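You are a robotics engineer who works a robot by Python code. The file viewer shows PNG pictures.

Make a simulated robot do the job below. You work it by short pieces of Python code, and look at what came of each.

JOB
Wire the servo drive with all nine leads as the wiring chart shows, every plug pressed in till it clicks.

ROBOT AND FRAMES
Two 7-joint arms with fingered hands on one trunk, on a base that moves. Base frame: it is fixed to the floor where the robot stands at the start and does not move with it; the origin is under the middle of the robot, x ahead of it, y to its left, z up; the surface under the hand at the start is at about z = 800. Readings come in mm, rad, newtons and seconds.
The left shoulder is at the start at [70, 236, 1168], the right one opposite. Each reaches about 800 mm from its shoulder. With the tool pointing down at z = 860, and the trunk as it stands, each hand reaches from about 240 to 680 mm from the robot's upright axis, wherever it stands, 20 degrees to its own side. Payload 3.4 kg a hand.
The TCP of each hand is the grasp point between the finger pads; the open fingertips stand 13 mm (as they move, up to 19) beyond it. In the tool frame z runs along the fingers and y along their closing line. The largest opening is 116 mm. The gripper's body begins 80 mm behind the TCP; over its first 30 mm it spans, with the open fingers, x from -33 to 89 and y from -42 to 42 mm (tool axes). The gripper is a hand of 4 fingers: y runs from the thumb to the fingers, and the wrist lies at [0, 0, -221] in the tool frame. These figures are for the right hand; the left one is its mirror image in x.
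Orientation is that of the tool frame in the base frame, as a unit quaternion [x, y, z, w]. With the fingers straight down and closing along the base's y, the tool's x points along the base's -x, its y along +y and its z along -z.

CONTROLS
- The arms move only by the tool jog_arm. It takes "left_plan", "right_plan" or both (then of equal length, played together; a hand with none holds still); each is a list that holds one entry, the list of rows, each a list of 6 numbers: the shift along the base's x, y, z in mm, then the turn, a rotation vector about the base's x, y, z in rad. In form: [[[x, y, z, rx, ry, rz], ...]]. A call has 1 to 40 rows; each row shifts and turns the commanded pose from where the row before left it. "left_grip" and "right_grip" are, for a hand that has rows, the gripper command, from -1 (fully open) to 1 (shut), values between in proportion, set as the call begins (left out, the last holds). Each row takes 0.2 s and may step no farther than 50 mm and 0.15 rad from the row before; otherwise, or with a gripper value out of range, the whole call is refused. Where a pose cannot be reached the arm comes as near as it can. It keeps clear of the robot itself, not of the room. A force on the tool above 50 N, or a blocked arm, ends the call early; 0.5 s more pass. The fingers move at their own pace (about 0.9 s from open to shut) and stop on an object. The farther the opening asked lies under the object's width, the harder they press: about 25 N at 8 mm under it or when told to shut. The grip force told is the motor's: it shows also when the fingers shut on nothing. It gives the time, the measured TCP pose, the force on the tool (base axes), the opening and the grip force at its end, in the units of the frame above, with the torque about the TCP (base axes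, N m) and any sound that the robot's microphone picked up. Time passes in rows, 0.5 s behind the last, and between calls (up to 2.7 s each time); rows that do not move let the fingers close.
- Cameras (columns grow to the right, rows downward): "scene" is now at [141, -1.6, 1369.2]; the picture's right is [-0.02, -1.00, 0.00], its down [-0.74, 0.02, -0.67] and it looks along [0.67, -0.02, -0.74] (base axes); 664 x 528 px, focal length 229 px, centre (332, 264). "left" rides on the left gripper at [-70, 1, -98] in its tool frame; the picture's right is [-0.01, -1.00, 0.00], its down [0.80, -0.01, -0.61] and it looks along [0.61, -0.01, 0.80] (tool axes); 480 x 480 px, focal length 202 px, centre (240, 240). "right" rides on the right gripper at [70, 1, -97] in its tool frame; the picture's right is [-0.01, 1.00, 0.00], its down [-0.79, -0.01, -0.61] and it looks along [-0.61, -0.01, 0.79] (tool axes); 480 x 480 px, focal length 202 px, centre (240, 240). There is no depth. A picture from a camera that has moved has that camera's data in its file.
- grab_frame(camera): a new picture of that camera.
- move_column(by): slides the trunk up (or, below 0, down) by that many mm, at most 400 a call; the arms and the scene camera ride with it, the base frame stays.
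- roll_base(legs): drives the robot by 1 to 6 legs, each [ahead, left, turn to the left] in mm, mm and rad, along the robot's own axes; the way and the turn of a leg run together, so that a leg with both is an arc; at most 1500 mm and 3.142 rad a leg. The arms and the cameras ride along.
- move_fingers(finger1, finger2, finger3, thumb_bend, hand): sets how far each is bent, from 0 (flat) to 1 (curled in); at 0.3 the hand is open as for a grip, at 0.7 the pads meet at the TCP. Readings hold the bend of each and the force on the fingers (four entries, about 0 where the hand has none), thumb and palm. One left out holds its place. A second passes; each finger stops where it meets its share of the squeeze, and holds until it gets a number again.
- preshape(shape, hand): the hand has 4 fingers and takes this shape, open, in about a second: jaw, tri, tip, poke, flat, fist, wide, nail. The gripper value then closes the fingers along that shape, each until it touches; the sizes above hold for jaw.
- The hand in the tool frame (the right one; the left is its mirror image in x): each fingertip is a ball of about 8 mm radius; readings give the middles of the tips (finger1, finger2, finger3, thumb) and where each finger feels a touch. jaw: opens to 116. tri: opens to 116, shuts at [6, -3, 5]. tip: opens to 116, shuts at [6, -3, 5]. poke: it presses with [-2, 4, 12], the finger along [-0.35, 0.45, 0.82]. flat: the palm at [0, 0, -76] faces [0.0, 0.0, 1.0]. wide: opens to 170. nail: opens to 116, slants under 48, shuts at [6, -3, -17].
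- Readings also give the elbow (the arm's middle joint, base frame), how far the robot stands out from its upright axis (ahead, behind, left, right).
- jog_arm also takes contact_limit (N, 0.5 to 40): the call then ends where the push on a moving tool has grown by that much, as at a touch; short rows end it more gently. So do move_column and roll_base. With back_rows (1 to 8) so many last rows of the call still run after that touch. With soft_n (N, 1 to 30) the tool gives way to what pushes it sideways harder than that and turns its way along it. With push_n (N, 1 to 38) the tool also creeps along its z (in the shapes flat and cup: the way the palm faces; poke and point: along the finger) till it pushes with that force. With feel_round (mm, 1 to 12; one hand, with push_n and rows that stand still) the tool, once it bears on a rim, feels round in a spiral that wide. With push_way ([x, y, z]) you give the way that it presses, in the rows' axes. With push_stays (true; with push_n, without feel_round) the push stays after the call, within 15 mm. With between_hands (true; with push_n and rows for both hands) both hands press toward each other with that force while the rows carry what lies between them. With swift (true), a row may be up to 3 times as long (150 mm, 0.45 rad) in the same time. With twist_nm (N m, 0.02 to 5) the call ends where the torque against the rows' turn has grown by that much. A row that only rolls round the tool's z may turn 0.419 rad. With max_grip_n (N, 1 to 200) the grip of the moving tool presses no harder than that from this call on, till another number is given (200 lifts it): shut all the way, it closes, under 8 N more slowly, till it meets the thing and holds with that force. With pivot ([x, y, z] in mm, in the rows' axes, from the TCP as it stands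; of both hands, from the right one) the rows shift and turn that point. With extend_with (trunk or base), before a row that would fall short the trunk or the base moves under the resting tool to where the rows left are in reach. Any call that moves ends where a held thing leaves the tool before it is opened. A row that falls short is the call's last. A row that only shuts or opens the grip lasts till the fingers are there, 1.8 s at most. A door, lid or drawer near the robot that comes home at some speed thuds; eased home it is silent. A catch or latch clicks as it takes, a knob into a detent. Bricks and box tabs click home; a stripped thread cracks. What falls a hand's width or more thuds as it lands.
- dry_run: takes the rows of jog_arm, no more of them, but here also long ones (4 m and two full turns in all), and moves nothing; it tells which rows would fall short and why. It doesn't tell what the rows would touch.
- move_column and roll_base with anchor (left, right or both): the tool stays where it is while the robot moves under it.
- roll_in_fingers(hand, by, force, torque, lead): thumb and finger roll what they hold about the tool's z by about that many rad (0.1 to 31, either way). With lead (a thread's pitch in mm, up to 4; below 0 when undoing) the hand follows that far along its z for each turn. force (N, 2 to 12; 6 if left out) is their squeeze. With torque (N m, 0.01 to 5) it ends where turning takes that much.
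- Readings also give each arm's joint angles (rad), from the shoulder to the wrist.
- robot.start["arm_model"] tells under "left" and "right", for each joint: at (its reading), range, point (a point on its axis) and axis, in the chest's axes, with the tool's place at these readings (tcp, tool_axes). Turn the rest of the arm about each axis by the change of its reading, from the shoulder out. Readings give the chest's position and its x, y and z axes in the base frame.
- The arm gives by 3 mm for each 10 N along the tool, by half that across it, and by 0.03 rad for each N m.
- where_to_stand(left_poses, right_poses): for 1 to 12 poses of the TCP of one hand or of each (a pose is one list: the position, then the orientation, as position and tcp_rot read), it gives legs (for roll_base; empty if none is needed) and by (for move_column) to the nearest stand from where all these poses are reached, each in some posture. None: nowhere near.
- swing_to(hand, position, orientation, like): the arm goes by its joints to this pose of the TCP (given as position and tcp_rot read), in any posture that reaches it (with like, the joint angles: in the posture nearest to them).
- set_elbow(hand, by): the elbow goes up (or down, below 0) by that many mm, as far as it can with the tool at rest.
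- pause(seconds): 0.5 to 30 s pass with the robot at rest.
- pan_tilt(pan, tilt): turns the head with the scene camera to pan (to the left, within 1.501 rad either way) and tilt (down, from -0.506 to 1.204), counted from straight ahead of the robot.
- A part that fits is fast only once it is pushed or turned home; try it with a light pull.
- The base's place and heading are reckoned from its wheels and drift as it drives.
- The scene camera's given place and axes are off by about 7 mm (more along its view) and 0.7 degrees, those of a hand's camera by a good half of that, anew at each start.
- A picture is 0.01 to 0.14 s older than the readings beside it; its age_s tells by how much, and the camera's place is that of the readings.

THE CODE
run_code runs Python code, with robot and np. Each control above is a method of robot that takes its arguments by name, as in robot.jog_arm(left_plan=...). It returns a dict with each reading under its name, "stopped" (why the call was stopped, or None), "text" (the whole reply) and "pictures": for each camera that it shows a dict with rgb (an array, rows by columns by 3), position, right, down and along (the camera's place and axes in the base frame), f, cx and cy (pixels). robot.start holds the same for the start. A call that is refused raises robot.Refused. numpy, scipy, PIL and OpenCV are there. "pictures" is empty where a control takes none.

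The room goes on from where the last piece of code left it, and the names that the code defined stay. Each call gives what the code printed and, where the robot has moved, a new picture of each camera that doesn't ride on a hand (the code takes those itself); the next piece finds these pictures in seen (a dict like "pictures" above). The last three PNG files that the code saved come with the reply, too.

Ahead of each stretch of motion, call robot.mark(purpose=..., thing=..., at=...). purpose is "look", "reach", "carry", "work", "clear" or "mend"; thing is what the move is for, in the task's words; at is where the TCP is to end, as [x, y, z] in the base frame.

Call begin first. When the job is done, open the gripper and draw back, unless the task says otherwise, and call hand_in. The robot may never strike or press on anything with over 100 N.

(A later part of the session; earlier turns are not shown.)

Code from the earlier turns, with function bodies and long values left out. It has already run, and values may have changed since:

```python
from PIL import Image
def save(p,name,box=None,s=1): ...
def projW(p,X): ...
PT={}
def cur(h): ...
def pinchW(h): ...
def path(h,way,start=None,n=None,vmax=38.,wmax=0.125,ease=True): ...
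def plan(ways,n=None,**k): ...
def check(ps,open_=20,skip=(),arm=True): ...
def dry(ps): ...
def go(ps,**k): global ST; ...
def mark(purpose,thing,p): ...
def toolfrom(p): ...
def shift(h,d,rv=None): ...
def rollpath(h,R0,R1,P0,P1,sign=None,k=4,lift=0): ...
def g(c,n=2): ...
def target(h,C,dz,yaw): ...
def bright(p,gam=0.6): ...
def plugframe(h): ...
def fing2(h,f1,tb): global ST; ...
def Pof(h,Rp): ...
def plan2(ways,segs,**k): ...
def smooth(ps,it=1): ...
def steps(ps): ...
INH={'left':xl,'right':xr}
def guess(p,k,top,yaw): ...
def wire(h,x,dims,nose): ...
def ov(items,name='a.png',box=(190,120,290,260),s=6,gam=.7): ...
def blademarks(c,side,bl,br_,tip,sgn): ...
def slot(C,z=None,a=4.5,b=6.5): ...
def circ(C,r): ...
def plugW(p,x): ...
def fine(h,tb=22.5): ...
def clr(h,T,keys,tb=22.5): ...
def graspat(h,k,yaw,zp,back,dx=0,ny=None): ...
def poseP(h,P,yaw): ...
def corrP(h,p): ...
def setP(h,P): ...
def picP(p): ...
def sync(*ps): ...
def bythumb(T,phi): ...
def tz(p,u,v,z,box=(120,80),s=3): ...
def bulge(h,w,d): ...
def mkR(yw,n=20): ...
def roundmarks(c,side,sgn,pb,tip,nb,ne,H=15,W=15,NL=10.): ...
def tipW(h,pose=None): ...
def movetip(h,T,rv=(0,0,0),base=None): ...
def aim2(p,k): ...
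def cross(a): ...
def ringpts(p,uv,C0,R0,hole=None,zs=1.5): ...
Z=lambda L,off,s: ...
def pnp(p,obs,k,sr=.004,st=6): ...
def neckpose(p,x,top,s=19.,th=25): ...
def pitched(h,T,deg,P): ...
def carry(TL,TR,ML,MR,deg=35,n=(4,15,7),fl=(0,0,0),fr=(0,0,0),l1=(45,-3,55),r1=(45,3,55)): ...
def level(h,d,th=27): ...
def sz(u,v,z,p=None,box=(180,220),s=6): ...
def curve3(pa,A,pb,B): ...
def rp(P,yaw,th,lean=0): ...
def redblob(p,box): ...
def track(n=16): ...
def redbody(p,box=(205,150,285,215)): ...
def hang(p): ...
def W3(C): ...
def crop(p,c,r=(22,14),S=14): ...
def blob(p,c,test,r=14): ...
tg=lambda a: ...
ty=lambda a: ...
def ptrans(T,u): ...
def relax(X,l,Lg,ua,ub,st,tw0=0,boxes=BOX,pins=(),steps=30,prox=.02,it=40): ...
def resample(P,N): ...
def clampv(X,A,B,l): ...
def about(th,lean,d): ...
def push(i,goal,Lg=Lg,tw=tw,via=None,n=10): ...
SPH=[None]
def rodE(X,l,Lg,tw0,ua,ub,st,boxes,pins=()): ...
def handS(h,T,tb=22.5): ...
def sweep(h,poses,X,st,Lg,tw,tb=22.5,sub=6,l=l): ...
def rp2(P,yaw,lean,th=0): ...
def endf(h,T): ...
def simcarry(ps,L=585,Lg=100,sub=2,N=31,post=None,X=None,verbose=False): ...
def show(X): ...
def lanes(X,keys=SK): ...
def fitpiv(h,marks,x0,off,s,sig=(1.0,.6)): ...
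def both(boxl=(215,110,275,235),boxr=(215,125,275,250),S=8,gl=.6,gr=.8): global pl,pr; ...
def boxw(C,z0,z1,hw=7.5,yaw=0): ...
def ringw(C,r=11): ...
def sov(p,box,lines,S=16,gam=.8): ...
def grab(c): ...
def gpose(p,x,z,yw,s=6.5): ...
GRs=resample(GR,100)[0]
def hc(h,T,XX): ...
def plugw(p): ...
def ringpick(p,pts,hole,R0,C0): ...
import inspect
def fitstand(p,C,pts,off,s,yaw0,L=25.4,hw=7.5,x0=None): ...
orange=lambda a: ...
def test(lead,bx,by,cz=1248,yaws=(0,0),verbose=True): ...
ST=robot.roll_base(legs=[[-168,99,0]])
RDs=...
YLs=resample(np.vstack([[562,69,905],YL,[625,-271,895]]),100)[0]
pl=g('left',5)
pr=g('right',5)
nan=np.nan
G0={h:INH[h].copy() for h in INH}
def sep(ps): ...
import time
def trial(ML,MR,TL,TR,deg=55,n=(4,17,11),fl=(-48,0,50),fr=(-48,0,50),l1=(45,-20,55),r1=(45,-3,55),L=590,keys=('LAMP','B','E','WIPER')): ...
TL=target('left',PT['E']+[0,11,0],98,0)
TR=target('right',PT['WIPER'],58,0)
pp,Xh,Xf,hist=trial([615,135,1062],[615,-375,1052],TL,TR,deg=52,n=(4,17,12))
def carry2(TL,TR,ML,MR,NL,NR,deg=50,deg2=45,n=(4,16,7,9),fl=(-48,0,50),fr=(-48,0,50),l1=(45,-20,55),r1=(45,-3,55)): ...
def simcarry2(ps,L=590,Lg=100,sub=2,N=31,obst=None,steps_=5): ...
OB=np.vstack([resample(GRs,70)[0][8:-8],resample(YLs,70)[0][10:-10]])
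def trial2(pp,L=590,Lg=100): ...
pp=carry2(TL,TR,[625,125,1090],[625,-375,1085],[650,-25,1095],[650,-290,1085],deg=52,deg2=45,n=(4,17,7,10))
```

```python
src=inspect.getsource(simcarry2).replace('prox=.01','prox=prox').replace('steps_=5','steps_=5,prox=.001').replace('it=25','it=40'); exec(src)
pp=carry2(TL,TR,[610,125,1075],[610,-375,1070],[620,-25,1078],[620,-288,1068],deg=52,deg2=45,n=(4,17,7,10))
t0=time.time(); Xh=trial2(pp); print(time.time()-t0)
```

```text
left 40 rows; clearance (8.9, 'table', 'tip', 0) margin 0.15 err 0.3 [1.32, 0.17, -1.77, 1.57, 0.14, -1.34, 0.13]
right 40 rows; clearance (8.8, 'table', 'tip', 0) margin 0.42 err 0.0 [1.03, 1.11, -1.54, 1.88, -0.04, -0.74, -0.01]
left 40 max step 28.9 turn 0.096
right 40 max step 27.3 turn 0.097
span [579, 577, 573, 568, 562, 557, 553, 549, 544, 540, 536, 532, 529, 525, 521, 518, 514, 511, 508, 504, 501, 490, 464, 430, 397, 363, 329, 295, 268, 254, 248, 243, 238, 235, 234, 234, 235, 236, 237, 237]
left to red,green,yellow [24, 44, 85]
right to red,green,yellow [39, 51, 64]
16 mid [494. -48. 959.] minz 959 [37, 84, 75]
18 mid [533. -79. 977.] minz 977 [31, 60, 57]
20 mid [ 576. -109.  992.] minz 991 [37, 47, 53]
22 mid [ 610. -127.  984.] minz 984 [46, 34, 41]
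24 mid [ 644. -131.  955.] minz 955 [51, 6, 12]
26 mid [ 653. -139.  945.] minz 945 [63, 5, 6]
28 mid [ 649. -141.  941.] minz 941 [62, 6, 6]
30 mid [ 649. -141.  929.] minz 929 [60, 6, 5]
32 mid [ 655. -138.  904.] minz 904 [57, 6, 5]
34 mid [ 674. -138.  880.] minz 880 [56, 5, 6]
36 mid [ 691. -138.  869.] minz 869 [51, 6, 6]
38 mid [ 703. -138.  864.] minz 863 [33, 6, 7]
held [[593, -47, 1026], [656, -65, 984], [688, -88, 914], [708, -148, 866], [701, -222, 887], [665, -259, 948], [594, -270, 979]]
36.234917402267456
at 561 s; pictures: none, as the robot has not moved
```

```python
pp=carry2(TL,TR,[600,130,1110],[600,-380,1105],[618,-15,1135],[618,-300,1130],deg=48,deg2=42,n=(4,16,7,11),fl=(-40,0,40),fr=(-40,0,40))
t0=time.time(); Xh=trial2(pp); r=dry(pp)
```

```text
left 40 rows; clearance (8.9, 'table', 'tip', 0) margin 0.27 err 0.0 [1.34, 0.16, -1.79, 1.57, 0.15, -1.34, 0.14]
right 40 rows; clearance (8.8, 'table', 'tip', 0) margin 0.43 err 0.0 [1.04, 1.11, -1.56, 1.88, -0.04, -0.75, -0.0]
left 40 max step 31.1 turn 0.103
right 40 max step 28.6 turn 0.104
span [579, 577, 573, 568, 563, 558, 554, 550, 546, 542, 538, 535, 532, 528, 525, 522, 519, 516, 514, 511, 501, 476, 444, 412, 380, 347, 315, 288, 272, 261, 252, 244, 239, 236, 235, 235, 236, 236, 237, 237]
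left to red,green,yellow [24, 44, 88]
right to red,green,yellow [39, 53, 64]
16 mid [510. -60. 991.] minz 991 [54, 88, 83]
18 mid [ 550.  -92. 1016.] minz 1016 [63, 79, 82]
20 mid [ 591. -122. 1033.] minz 1033 [81, 82, 88]
22 mid [ 619. -131. 1017.] minz 1017 [79, 66, 68]
24 mid [ 655. -135.  994.] minz 994 [82, 38, 38]
26 mid [ 690. -140.  980.] minz 980 [97, 20, 16]
28 mid [ 708. -144.  977.] minz 977 [112, 21, 6]
30 mid [ 707. -142.  976.] minz 976 [111, 19, 6]
32 mid [ 707. -136.  967.] minz 967 [102, 12, 6]
34 mid [ 712. -128.  954.] minz 954 [91, 8, 6]
36 mid [ 724. -121.  941.] minz 941 [63, 7, 7]
38 mid [ 727. -119.  937.] minz 937 [35, 7, 6]
held [[587, -30, 1032], [660, -12, 1013], [709, -37, 956], [726, -111, 935], [709, -182, 967], [655, -232, 1000], [584, -265, 987]]
every row is in reach
left fingertips at the last pose, as now bent (base frame): [[794.0, -6.0, 985.0], [787.0, -13.0, 1029.0], [796.0, 28.0, 1030.0], [798.0, 20.0, 986.0]]
right fingertips at the last pose, as now bent (base frame): [[762.0, -210.0, 933.0], [758.0, -202.0, 978.0], [753.0, -244.0, 979.0], [758.0, -236.0, 934.0]]
at 561 s; pictures: scene
```

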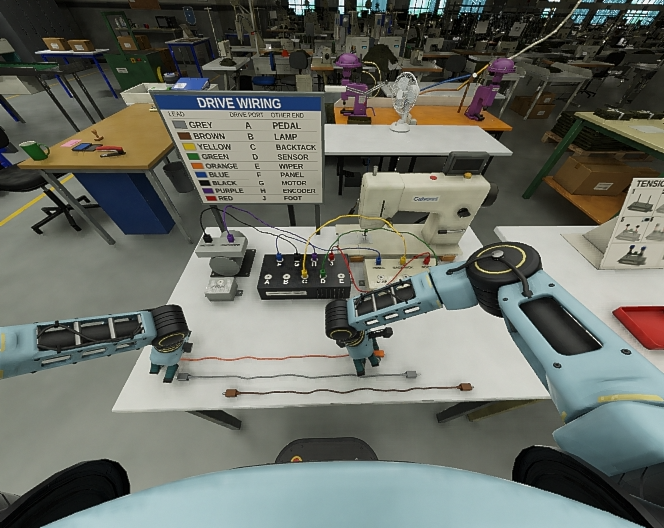

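```python
mark('carry','orange lead to E and WIPER',Pof('left',TL)); go(pp)
for h in ('left','right'): print(ST[h+'_finger forces'],ST[h+'_bend'])
both(boxl=(200,125,280,245),boxr=(200,125,280,245),S=8,gl=.8,gr=.9)
ps=g('scene',4); save(ps,'b.png',box=(250,170,490,340),s=5.5)
im=Image.new('RGB',(1440,720)); im.paste(Image.fromarray(bright(pl,.7)['rgb']).resize((720,720),Image.LANCZOS),(0,0)); im.paste(Image.fromarray(pr['rgb']).resize((720,720),Image.LANCZOS),(720,0)); im.save('c.png')
```

```text
left pinch [559.4 -37.9 986.8] err [0.3 1.4 0. ] [0.2 0.3 0.2] F [-0.3 -0.2  0.1] q [1.61, 0.07, -2.08, 1.58, 0.37, -1.28, 0.4]
right pinch [ 563.5 -274.9  935.4] err [ 1.9 -2.1 -0.9] [-0.1  0.1 -0.2] F [-0.   0.1 -0.5] q [1.31, 1.09, -1.87, 1.89, -0.08, -0.77, 0.17]
[8.0, 0.0, 0.0, 0.0, 8.0, 0.0] [0.66, 0.66, 0.66, 0.66]
[1.7, 0.0, 0.0, 0.0, 1.7, 0.1] [0.67, 0.66, 0.66, 0.59]
left pinch [559.6 -38.6 986.7] tip [562.8 -39.  957.2]
right pinch [ 562.5 -273.6  935.8] tip [ 565.2 -272.4  906.5]
at 571 s; pictures: scene, a.png, b.png, c.png
```

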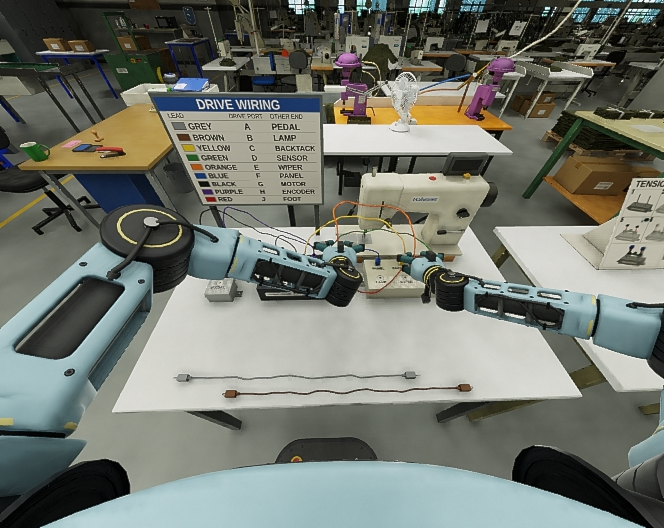

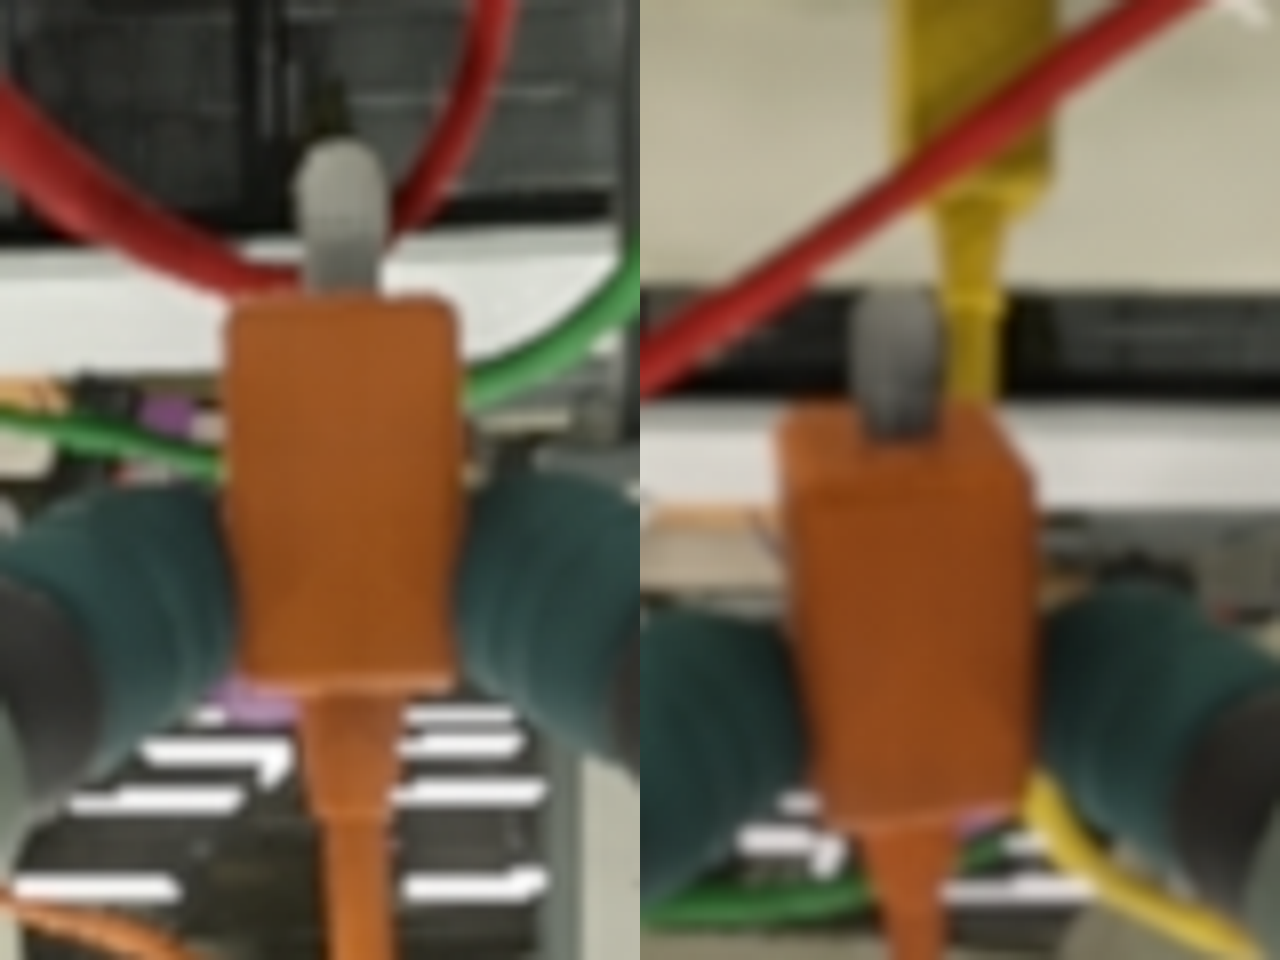

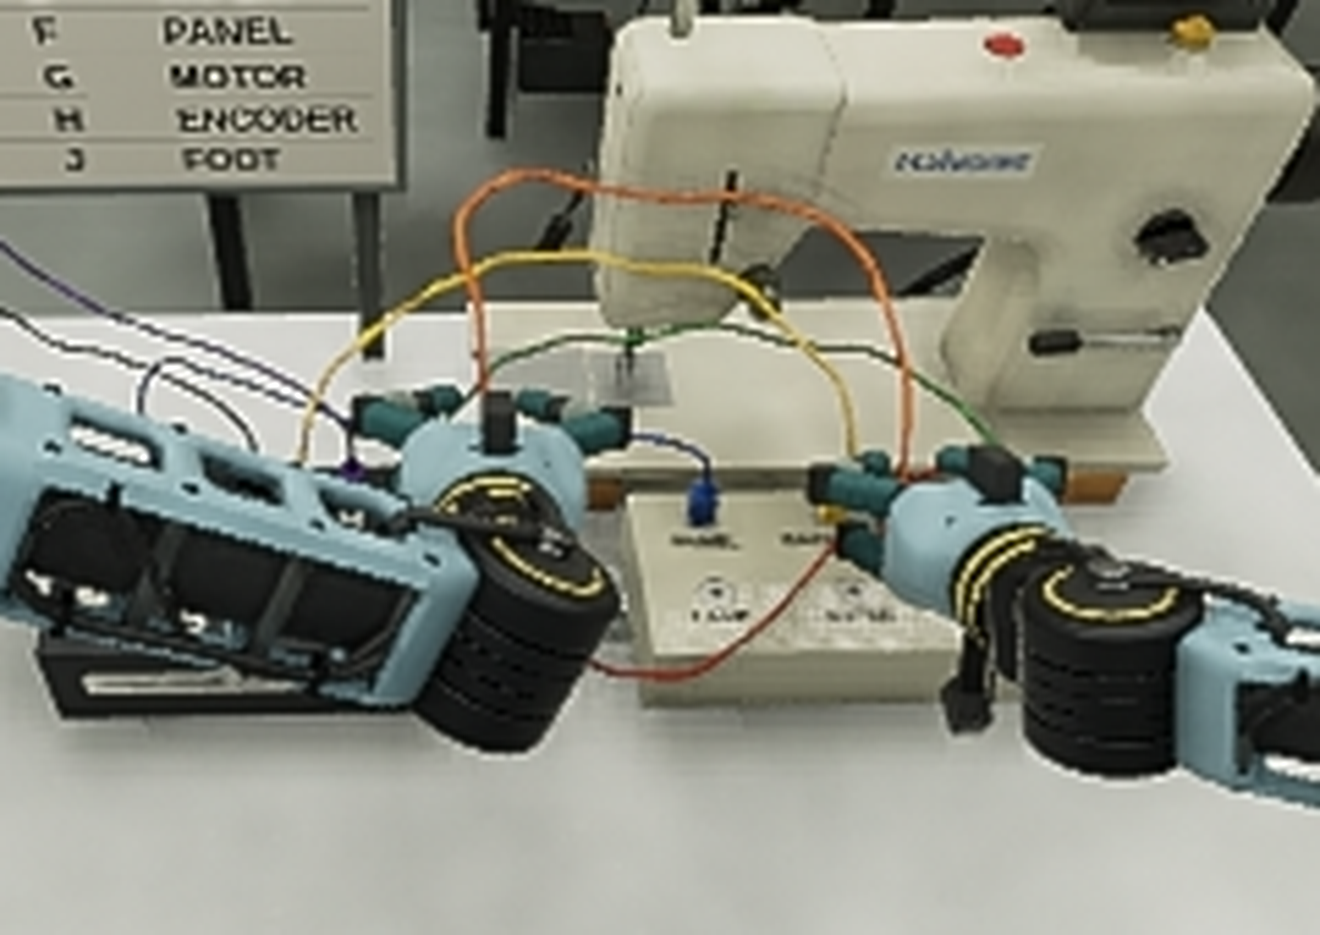

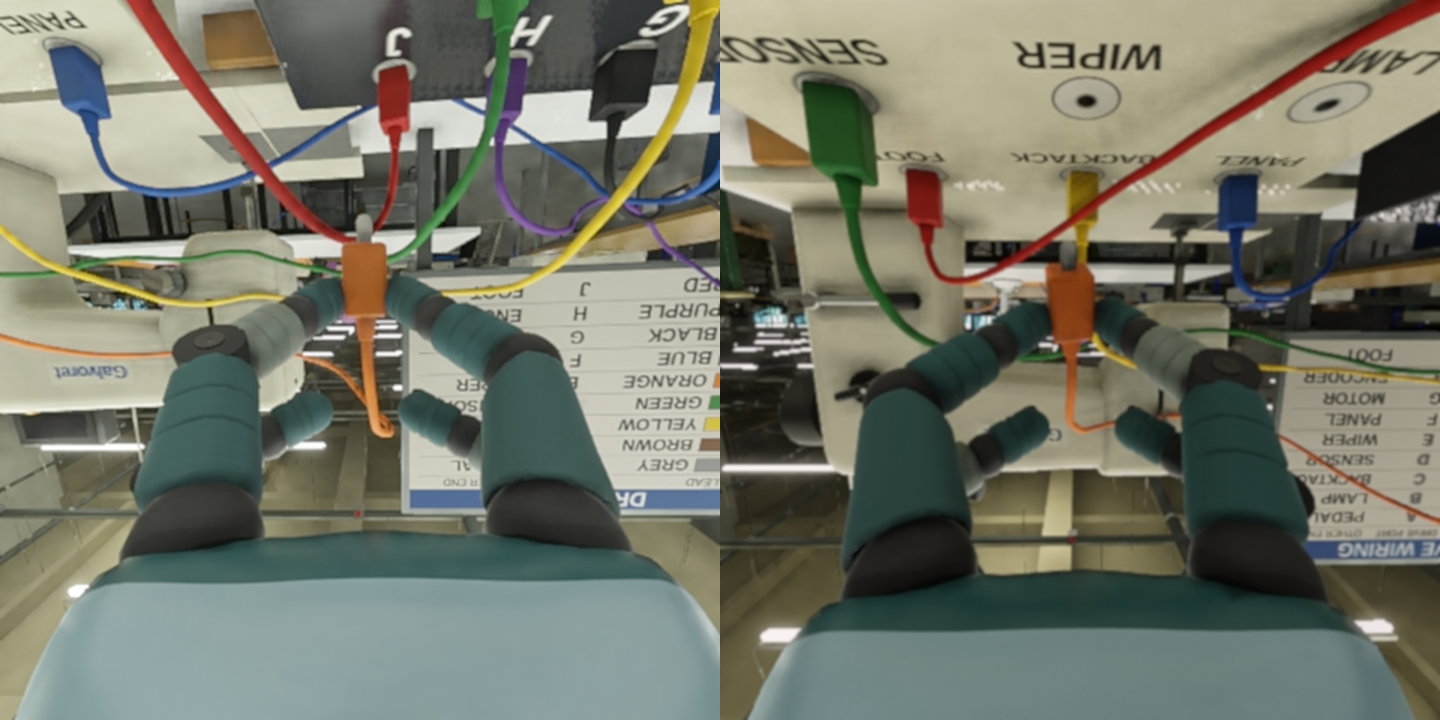

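```python
sync(pl,pr)
print(ST['right_fingertips'],ST['left_fingertips'])
INH['left']=fitpiv('left',roundmarks([(224,300),(456,296),(456,684),(240,694)],None,1,342,(341,136),352,357),G0['left'],(200,125),8)
mk=[((12.7,-7.5,0),(148,492)),((12.7,7.5,0),(398,478)),((-12.7,7.5,0),(388,808)),((-12.7,-7.5,0),(182,830)),((12.7,-7.5,-15),(136,406)),((12.7,7.5,-15),(354,400)),((12.7,0,-7.5),(260,nan)),((22.2,0,-7.5),(258,286)),((-14.5,0,-7.5),(266,nan)),((-22,0,-7.5),(274,nan))]
xr=fitpiv('right',mk,G0['right'],(200,125),8,sig=(2,2)); INH['right']=xr
for p in (pl,pr):
    h=p['cam']; T=toolfrom(p); n=T[0]@plugframe(h)[0][:,0]; print(h,'tip',tipW(h,T),'lean',np.degrees(np.arcsin(n[:2])),'pinch',picP(p))
ov([(pl,INH['left'],(25.4,15,15),10),(pr,INH['right'],(25.4,15,15),10)],box=(200,125,280,245),s=8,gam=.8)
aim2(pr,'WIPER')
```

```text
[[18.8, 10.6, 6.5], [-19.7, 21.7, -18.0], [-19.4, -21.0, -16.7], [20.7, -17.4, 1.5]] [[-18.9, 14.4, 5.5], [18.3, 21.2, -17.3], [19.2, -21.0, -17.2], [-19.8, -13.1, 4.8]]
left [s 6.3 lat -1.0 top 4.6 yaw -1.6 pitch -7.6] roll 3.1 res [-0.3, 0.0, 0.2, -0.5, 0.2, 0.6, 0.0, -0.1, 0.1, 0.0, -0.1, 0.0, 0.1, 0.0, -0.3, 0.0]
right [s 3.3 lat -2.8 top 6.0 yaw 0.2 pitch -25.3] roll -8.7 res [0.8, -0.1, -0.5, -0.3, -0.2, 0.7, -0.4, 0.3, 0.3, -0.1, -0.1, -0.9, 0.0, 0.0, -0.3, 0.5, 0.5, 0.0, -0.2, 0.0]
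left tip [559.6 -38.8 956.9] lean [-7.2  0.5] pinch [559.6 -38.6 986.7]
right tip [ 552.3 -278.2  909.3] lean [-28.1  -1.4] pinch [ 562.5 -273.6  935.8]
right WIPER ring [ 567.5 -271.9  859. ] r 11.30 by size [ 566.4 -272.   859.6] map [ 564.5 -271.4  859. ] 
   tip [ 552.3 -278.2  909.3] lean [-27.   -1.4] pinch [ 562.5 -273.6  935.8] cam [ 446.9 -277.   932. ]
at 571 s; pictures: a.png
```

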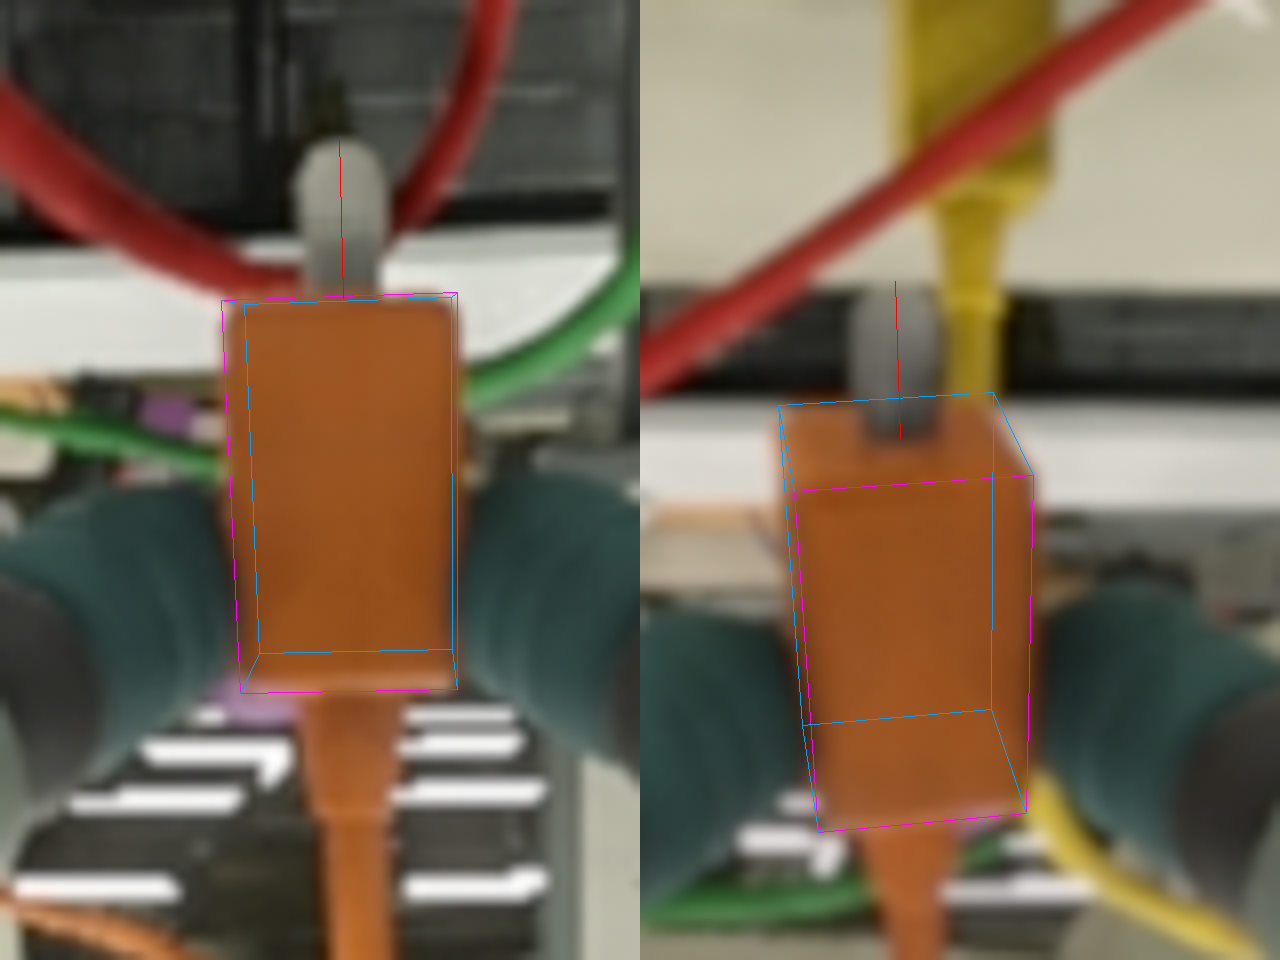

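```python
mark('mend','orange plug loose in the right pinch',pinchW('right'))
fing2('right',None,0.672)
both(boxl=(200,125,280,245),boxr=(200,125,280,245),S=8,gl=.8,gr=.8)
```

```text
right bend [0.66, 0.66, 0.66, 0.67] forces [5.1, 0.0, 0.0, 0.0, 5.0, 0.0] tips [18.8, 13.2, 6.4] [18.3, -15.5, 6.2] F [-0.   0.3 -0.3]
left pinch [559.7 -38.6 986.8] tip [559.8 -38.8 957. ]
right pinch [ 562.5 -273.8  935.8] tip [ 552.3 -278.4  909.3]
at 572 s; pictures: scene, a.png
```

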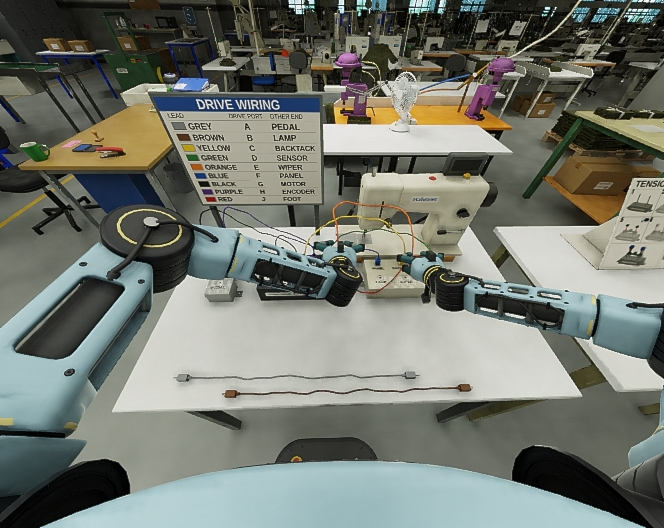

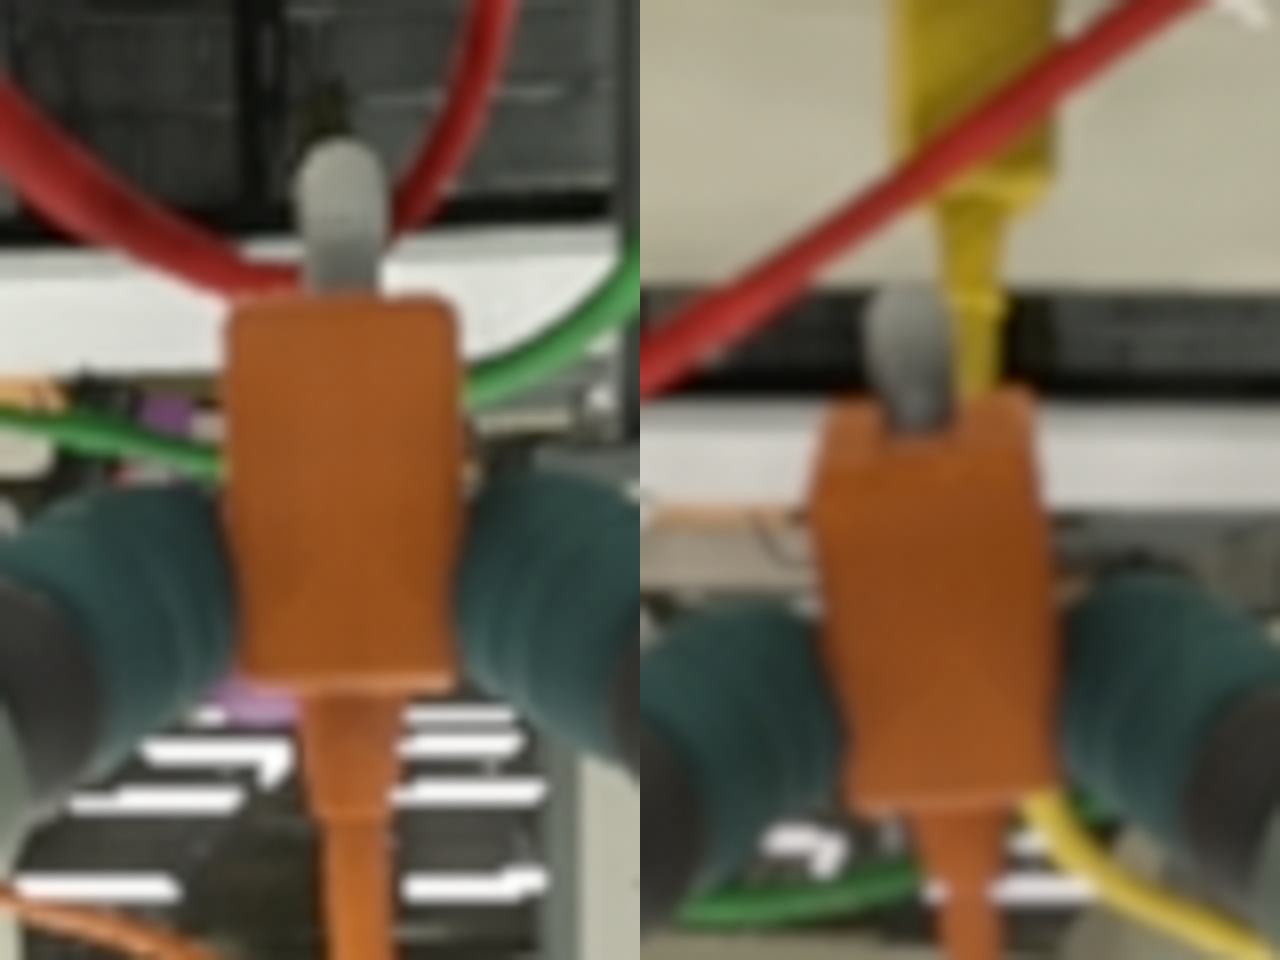

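```python
sync(pl,pr)
mk=[((12.7,-7.5,0),(170,494)),((12.7,7.5,0),(408,482)),((-12.7,7.5,0),(424,802)),((-12.7,-7.5,0),(208,814)),((12.7,-7.5,-15),(186,400)),((12.7,7.5,-15),(394,386)),((12.7,0,-7.5),(282,nan)),((22.2,0,-7.5),(266,280)),((-14.5,0,-7.5),(318,nan)),((-22,0,-7.5),(330,nan))]
INH['right']=fitpiv('right',mk,xr,(200,125),8,sig=(2,2)); G0['right']=INH['right'].copy()
a=aim2(pr,'WIPER')
ov([(pl,INH['left'],(25.4,15,15),10),(pr,INH['right'],(25.4,15,15),10)],box=(200,125,280,245),s=8,gam=.8)
CW=(a['C']+a['C2'])/2+pinchW('right')-picP(pr); CW[2]=859.8
CE=PT['E']+[1.2,-2,0.5]
def theta(T): return np.degrees(-np.arcsin(T[0][2,2]))
def lean(h,T): n=T[0]@plugframe(h)[0][:,0]; return np.degrees(np.arcsin(n[:2]))
TR=movetip('right',CW+[0,0,7],rv=(3.5,-7,0)); TL=movetip('left',CE+[0,0,12],rv=(-.5,-4.5,0))
print(theta(TL),theta(TR),lean('left',TL),lean('right',TR),Pof('left',TL),Pof('right',TR))
WL=movetip('left',[561,-40,922],rv=(-.3,-2.5,0))
pp=plan({'left':[WL,TL],'right':[TR]},n=8); check(pp,open_=14); print(clr('left',TL,['pD','pJ','drive'],14),clr('right',TR,['mach','pSENSOR','pBACKTACK'],14))
print([hc('left',T,RDs) for T in pp['left']],[hc('left',T,GRs) for T in pp['left']],[hc('right',T,RDs) for T in pp['right']])
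```

```text
right [s 3.6 lat -1.4 top 4.7 yaw -4.6 pitch -28.0] roll 2.5 res [-0.6, -0.1, -0.5, -0.8, -0.5, 0.3, 0.8, 0.4, -0.6, -0.3, 0.2, -0.6, 0.5, 0.0, 0.8, 1.1, 0.2, 0.0, -0.4, 0.0]
right WIPER ring [ 567.4 -272.   859. ] r 11.29 by size [ 566.4 -272.1  859.6] map [ 564.5 -271.4  859. ] 
   tip [ 552.5 -277.5  909.2] lean [-29.2  -5.7] pinch [ 562.5 -273.8  935.8] cam [ 447.  -277.2  932. ]
20.153347467529457 20.630361412758294 [-2.7  0.1] [-23.6  -2.5] [561.3 -52.4 911.5] [ 573.9 -270.5  894.6]
left 8 rows; clearance (22.5, 'pD', 'fing', 7) margin 0.49 err 0.0 [1.02, 0.09, -1.71, 1.33, -0.22, -1.25, 0.16]
right 8 rows; clearance (26.5, 'mach', 'tip', 7) margin 0.65 err 0.0 [0.89, 1.0, -1.56, 1.7, -0.47, -0.71, 0.38]
[(23.1, 'pD', 'fing'), (59.6, 'pJ', 'tip'), (33.1, 'drive', 'tip')] [(26.4, 'mach', 'tip'), (31.1, 'pSENSOR', 'prox'), (33.8, 'pBACKTACK', 'tip')]
[19, 10, 0, -4, -5, 1, 1, -1] [41, 36, 31, 29, 29, 32, 34, 35] [49, 44, 38, 31, 25, 18, 13, 10]
at 572 s; pictures: a.png
```

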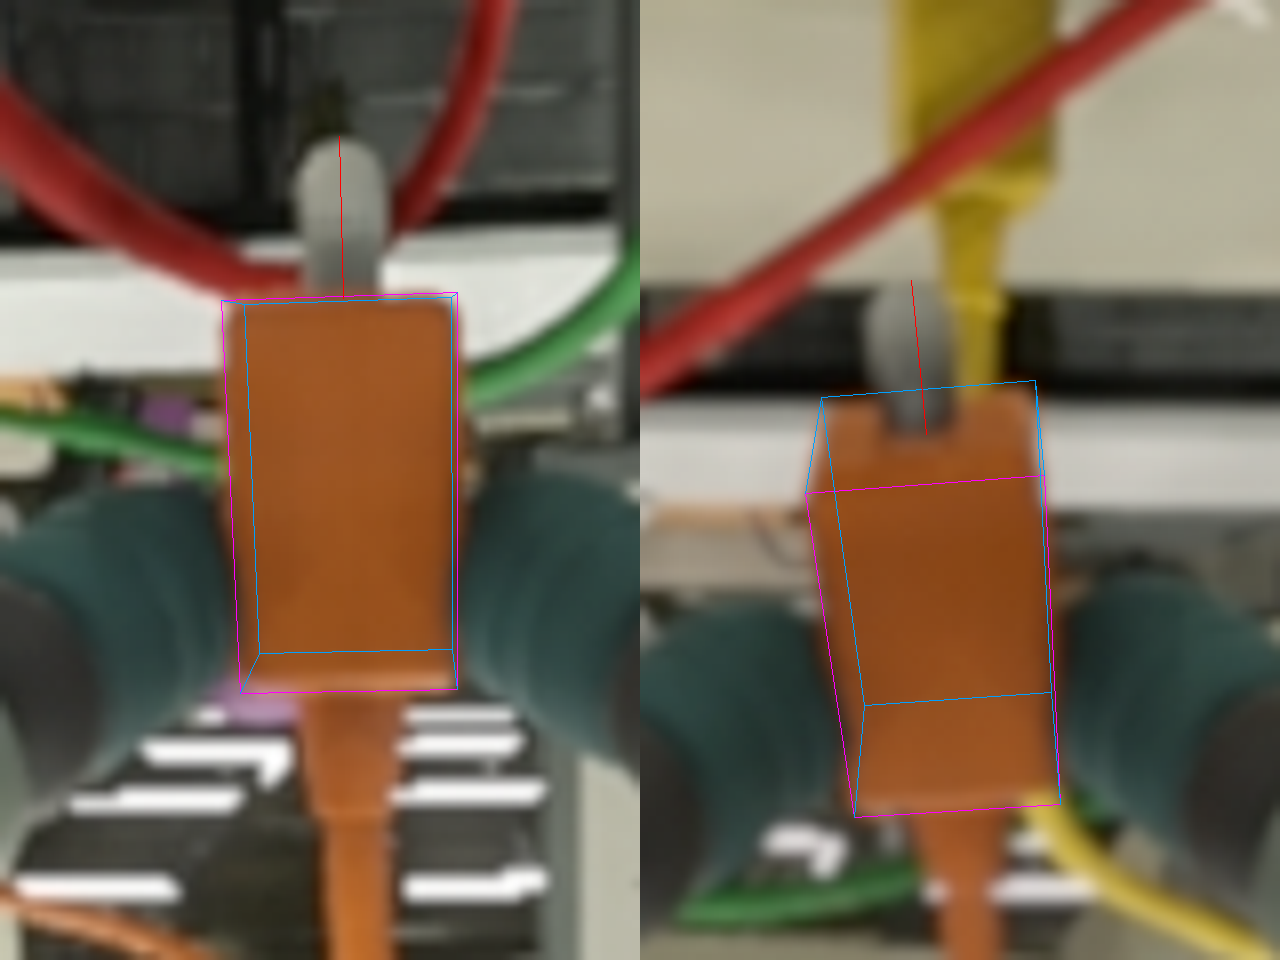

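```python
TR=movetip('right',CW+[0,0,7],rv=(5,-7,0))
pp=plan({'left':[WL,TL],'right':[TR]},n=8)
mark('carry','orange lead to E and WIPER',Pof('left',TL)); go(pp)
for h in ('left','right'): print(ST[h+'_finger forces'],ST[h+'_bend'])
both(boxl=(200,95,280,225),boxr=(200,115,280,245),S=8,gl=.7,gr=.8)
ps=g('scene',4); save(ps,'b.png',box=(290,200,450,310),s=8)
im=Image.new('RGB',(1440,720)); im.paste(Image.fromarray(bright(pl,.7)['rgb']).resize((720,720),Image.LANCZOS),(0,0)); im.paste(Image.fromarray(pr['rgb']).resize((720,720),Image.LANCZOS),(720,0)); im.save('c.png')
```

```text
left pinch [561.5 -51.9 909.2] err [ 0.2  0.4 -2.3] [ 0.1  0.1 -0. ] F [-0.2  0.2 -0.7] q [1.42, -0.07, -2.2, 1.35, 0.19, -1.27, 0.55]
right pinch [ 574.4 -269.8  893.1] err [ 0.5  1.5 -1.5] [-0.3 -0.1 -0.1] F [ 0.3 -0.2  0.1] q [1.13, 1.01, -1.84, 1.73, -0.47, -0.76, 0.54]
[8.0, 0.0, 0.1, 0.0, 8.0, 0.0] [0.66, 0.66, 0.66, 0.67]
[5.0, 0.1, 0.0, 0.0, 5.2, 0.1] [0.66, 0.66, 0.66, 0.67]
left pinch [562.  -51.6 910.1] tip [564.4 -52.  880.4]
right pinch [ 574.4 -271.5  893.2] tip [ 567.7 -272.9  865.4]
at 574 s; pictures: scene, a.png, b.png, c.png
```

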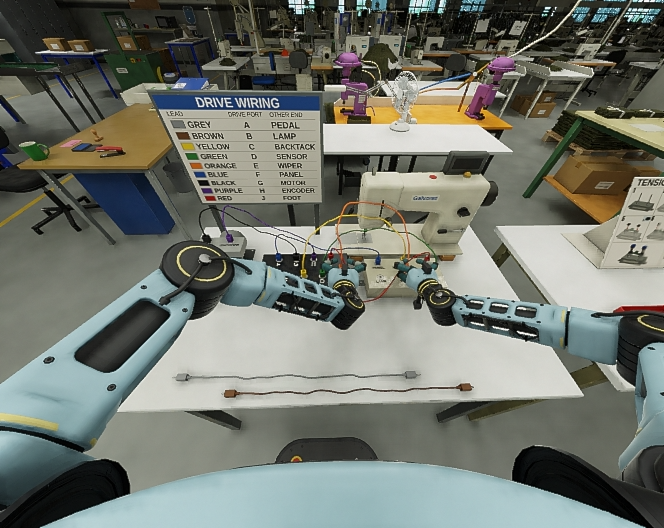

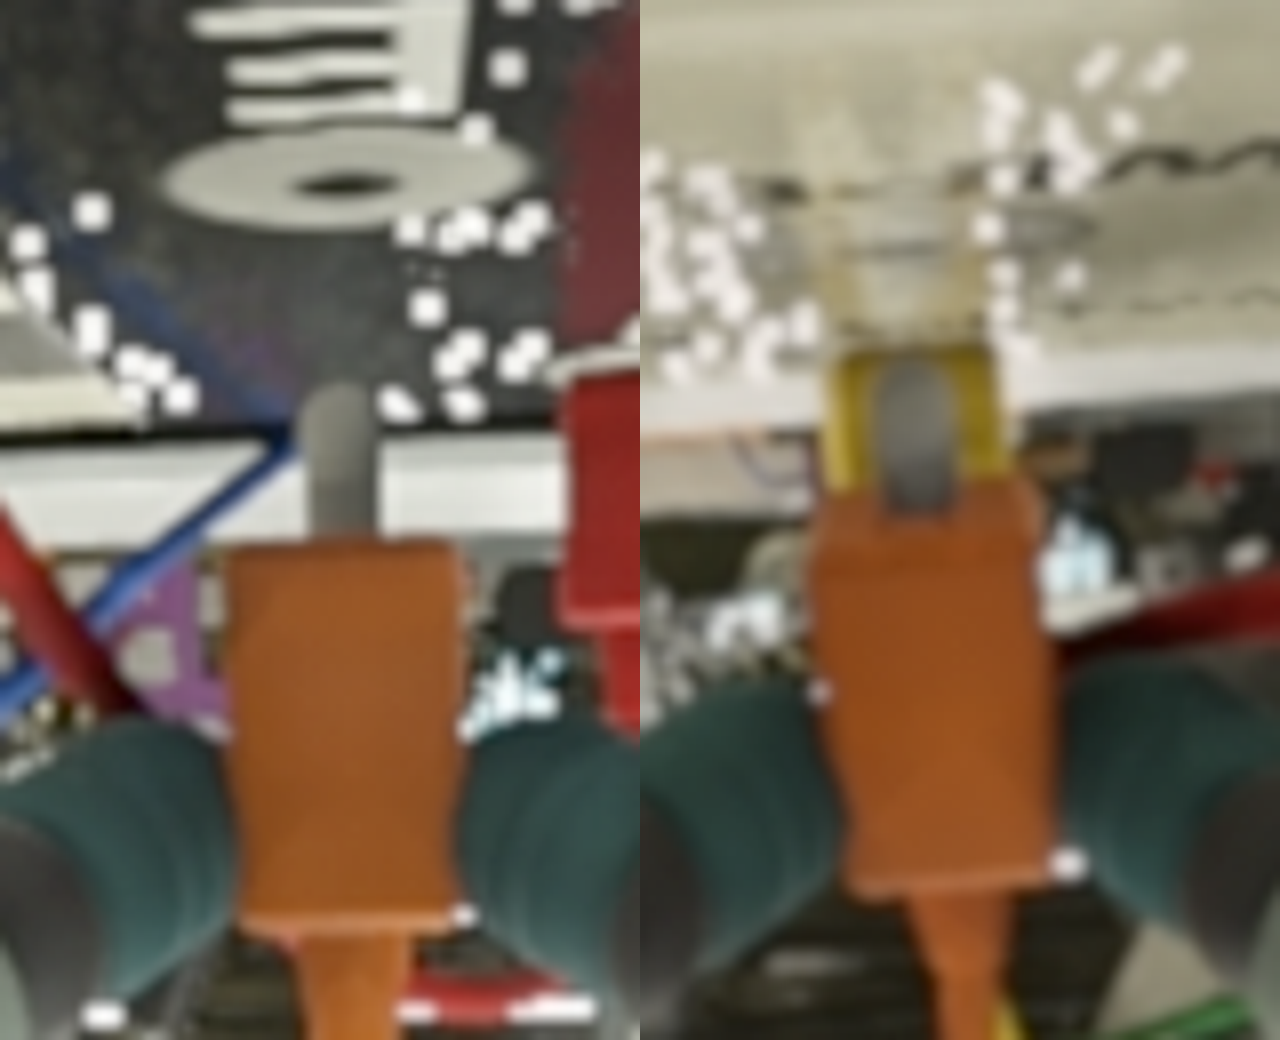

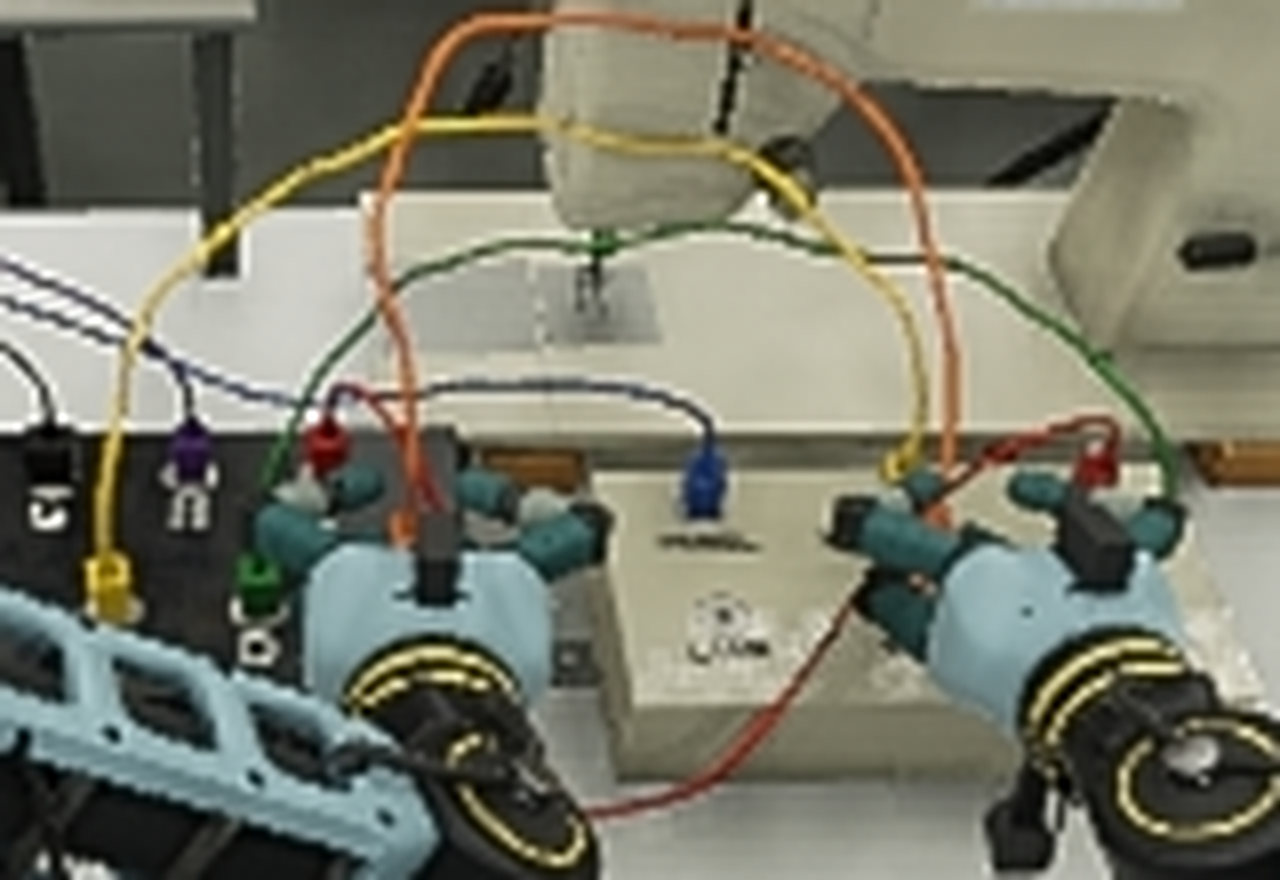

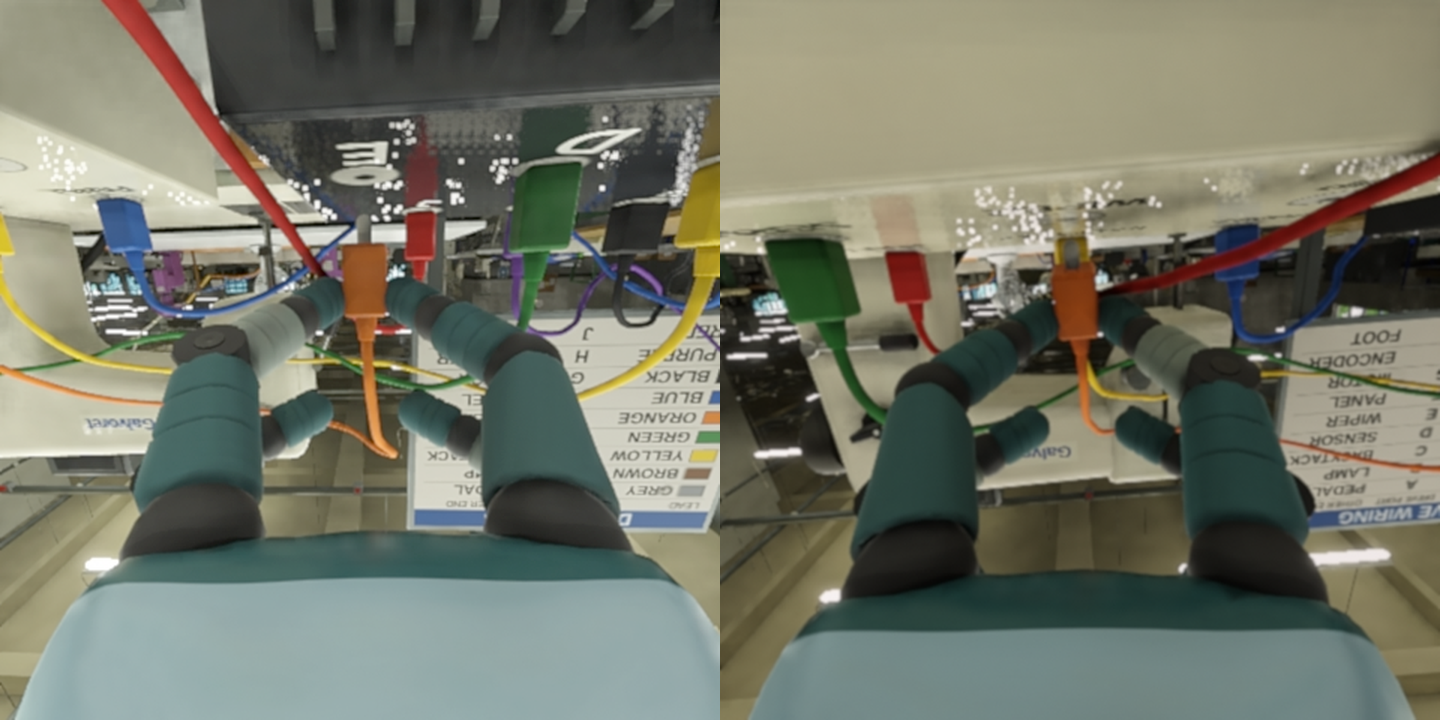

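```python
sync(pl,pr)
INH['left']=fitpiv('left',roundmarks([(226,547),(464,537),(458,928),(243,934)],None,1,346,(338,380),354,358),G0['left'],(200,95),8)
mk=[((12.7,-7.5,0),(168,580)),((12.7,7.5,0),(412,560)),((-12.7,7.5,0),(420,876)),((-12.7,-7.5,0),(208,897)),((12.7,-7.5,-15),(184,492)),((12.7,7.5,-15),(390,474)),((12.7,0,-7.5),(283,nan)),((22.2,0,-7.5),(272,350)),((-14.5,0,-7.5),(320,nan)),((-22,0,-7.5),(329,nan))]
INH['right']=fitpiv('right',mk,G0['right'],(200,115),8,sig=(1,1))
aL=aim2(pl,'E'); print(lean('right',toolfrom(pr)),tipW('right',toolfrom(pr)))
CL=ringpick(pl,Z([(160,186),(536,170),(345,126),(345,232),(230,221),(240,140),(450,130)],(200,95),8),np.array(Z([(347,185)],(200,95),8)[0]),10.95,PT['E'])
pr2=g('right',12)
im=sov(pr2,(195,125,275,175),[],S=16,gam=1.3); 
im2=sov(pr2,(195,125,275,175),ringw(CW+picP(pr2)-pinchW('right'),11.2)+ringw(CW+picP(pr2)-pinchW('right'),2.8),S=16,gam=1.3)
I=Image.new('RGB',(1280,1600)); I.paste(im,(0,0)); I.paste(im2,(0,800)); I.save('a.png')
ims=[]
for p,k in ((pl,'E'),(pr,'WIPER')):
    u,v=projW(ps,PT[k]); box=(int(u)-16,int(v)-20,int(u)+16,int(v)+12); ims.append(sov(ps,box,plugw(p)+ringw(PT[k]),S=20))
I=Image.new('RGB',(1280,640)); I.paste(ims[0],(0,0)); I.paste(ims[1],(640,0)); I.save('b.png')
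```

```text
left [s 6.1 lat -0.7 top 4.5 yaw -1.7 pitch -7.9] roll 1.9 res [-0.1, -0.4, -0.4, -0.1, 0.4, 0.4, 0.1, 0.3, -0.2, 0.0, 0.4, -0.1, 0.0, 0.0, -0.2, 0.0]
right [s 3.6 lat -1.2 top 4.3 yaw -4.3 pitch -26.5] roll 0.9 res [0.1, -1.0, -0.7, -0.9, 0.1, 1.1, 1.0, 0.5, -0.6, -1.1, 0.3, -1.1, 0.4, 0.0, 0.1, 2.5, -0.3, 0.0, -0.5, 0.0]
left E ring [563.6 -51.4 869.3] r 11.05 by size [562.6 -51.4 869.6] map [562.5 -50.9 869.3] 
   tip [564.3 -52.  880.6] lean [-3.   0.1] pinch [562.  -51.6 910.1] cam [447.4 -49.8 898.5]
[-22.1  -1.1] [ 568.8 -272.8  865.4]
ring [555.2 -51.2 871.5] res [ 0.1  0.1  0.1  0.   0.5  0.2  0.   0.  -0.1]
at 574 s; pictures: a.png, b.png
```

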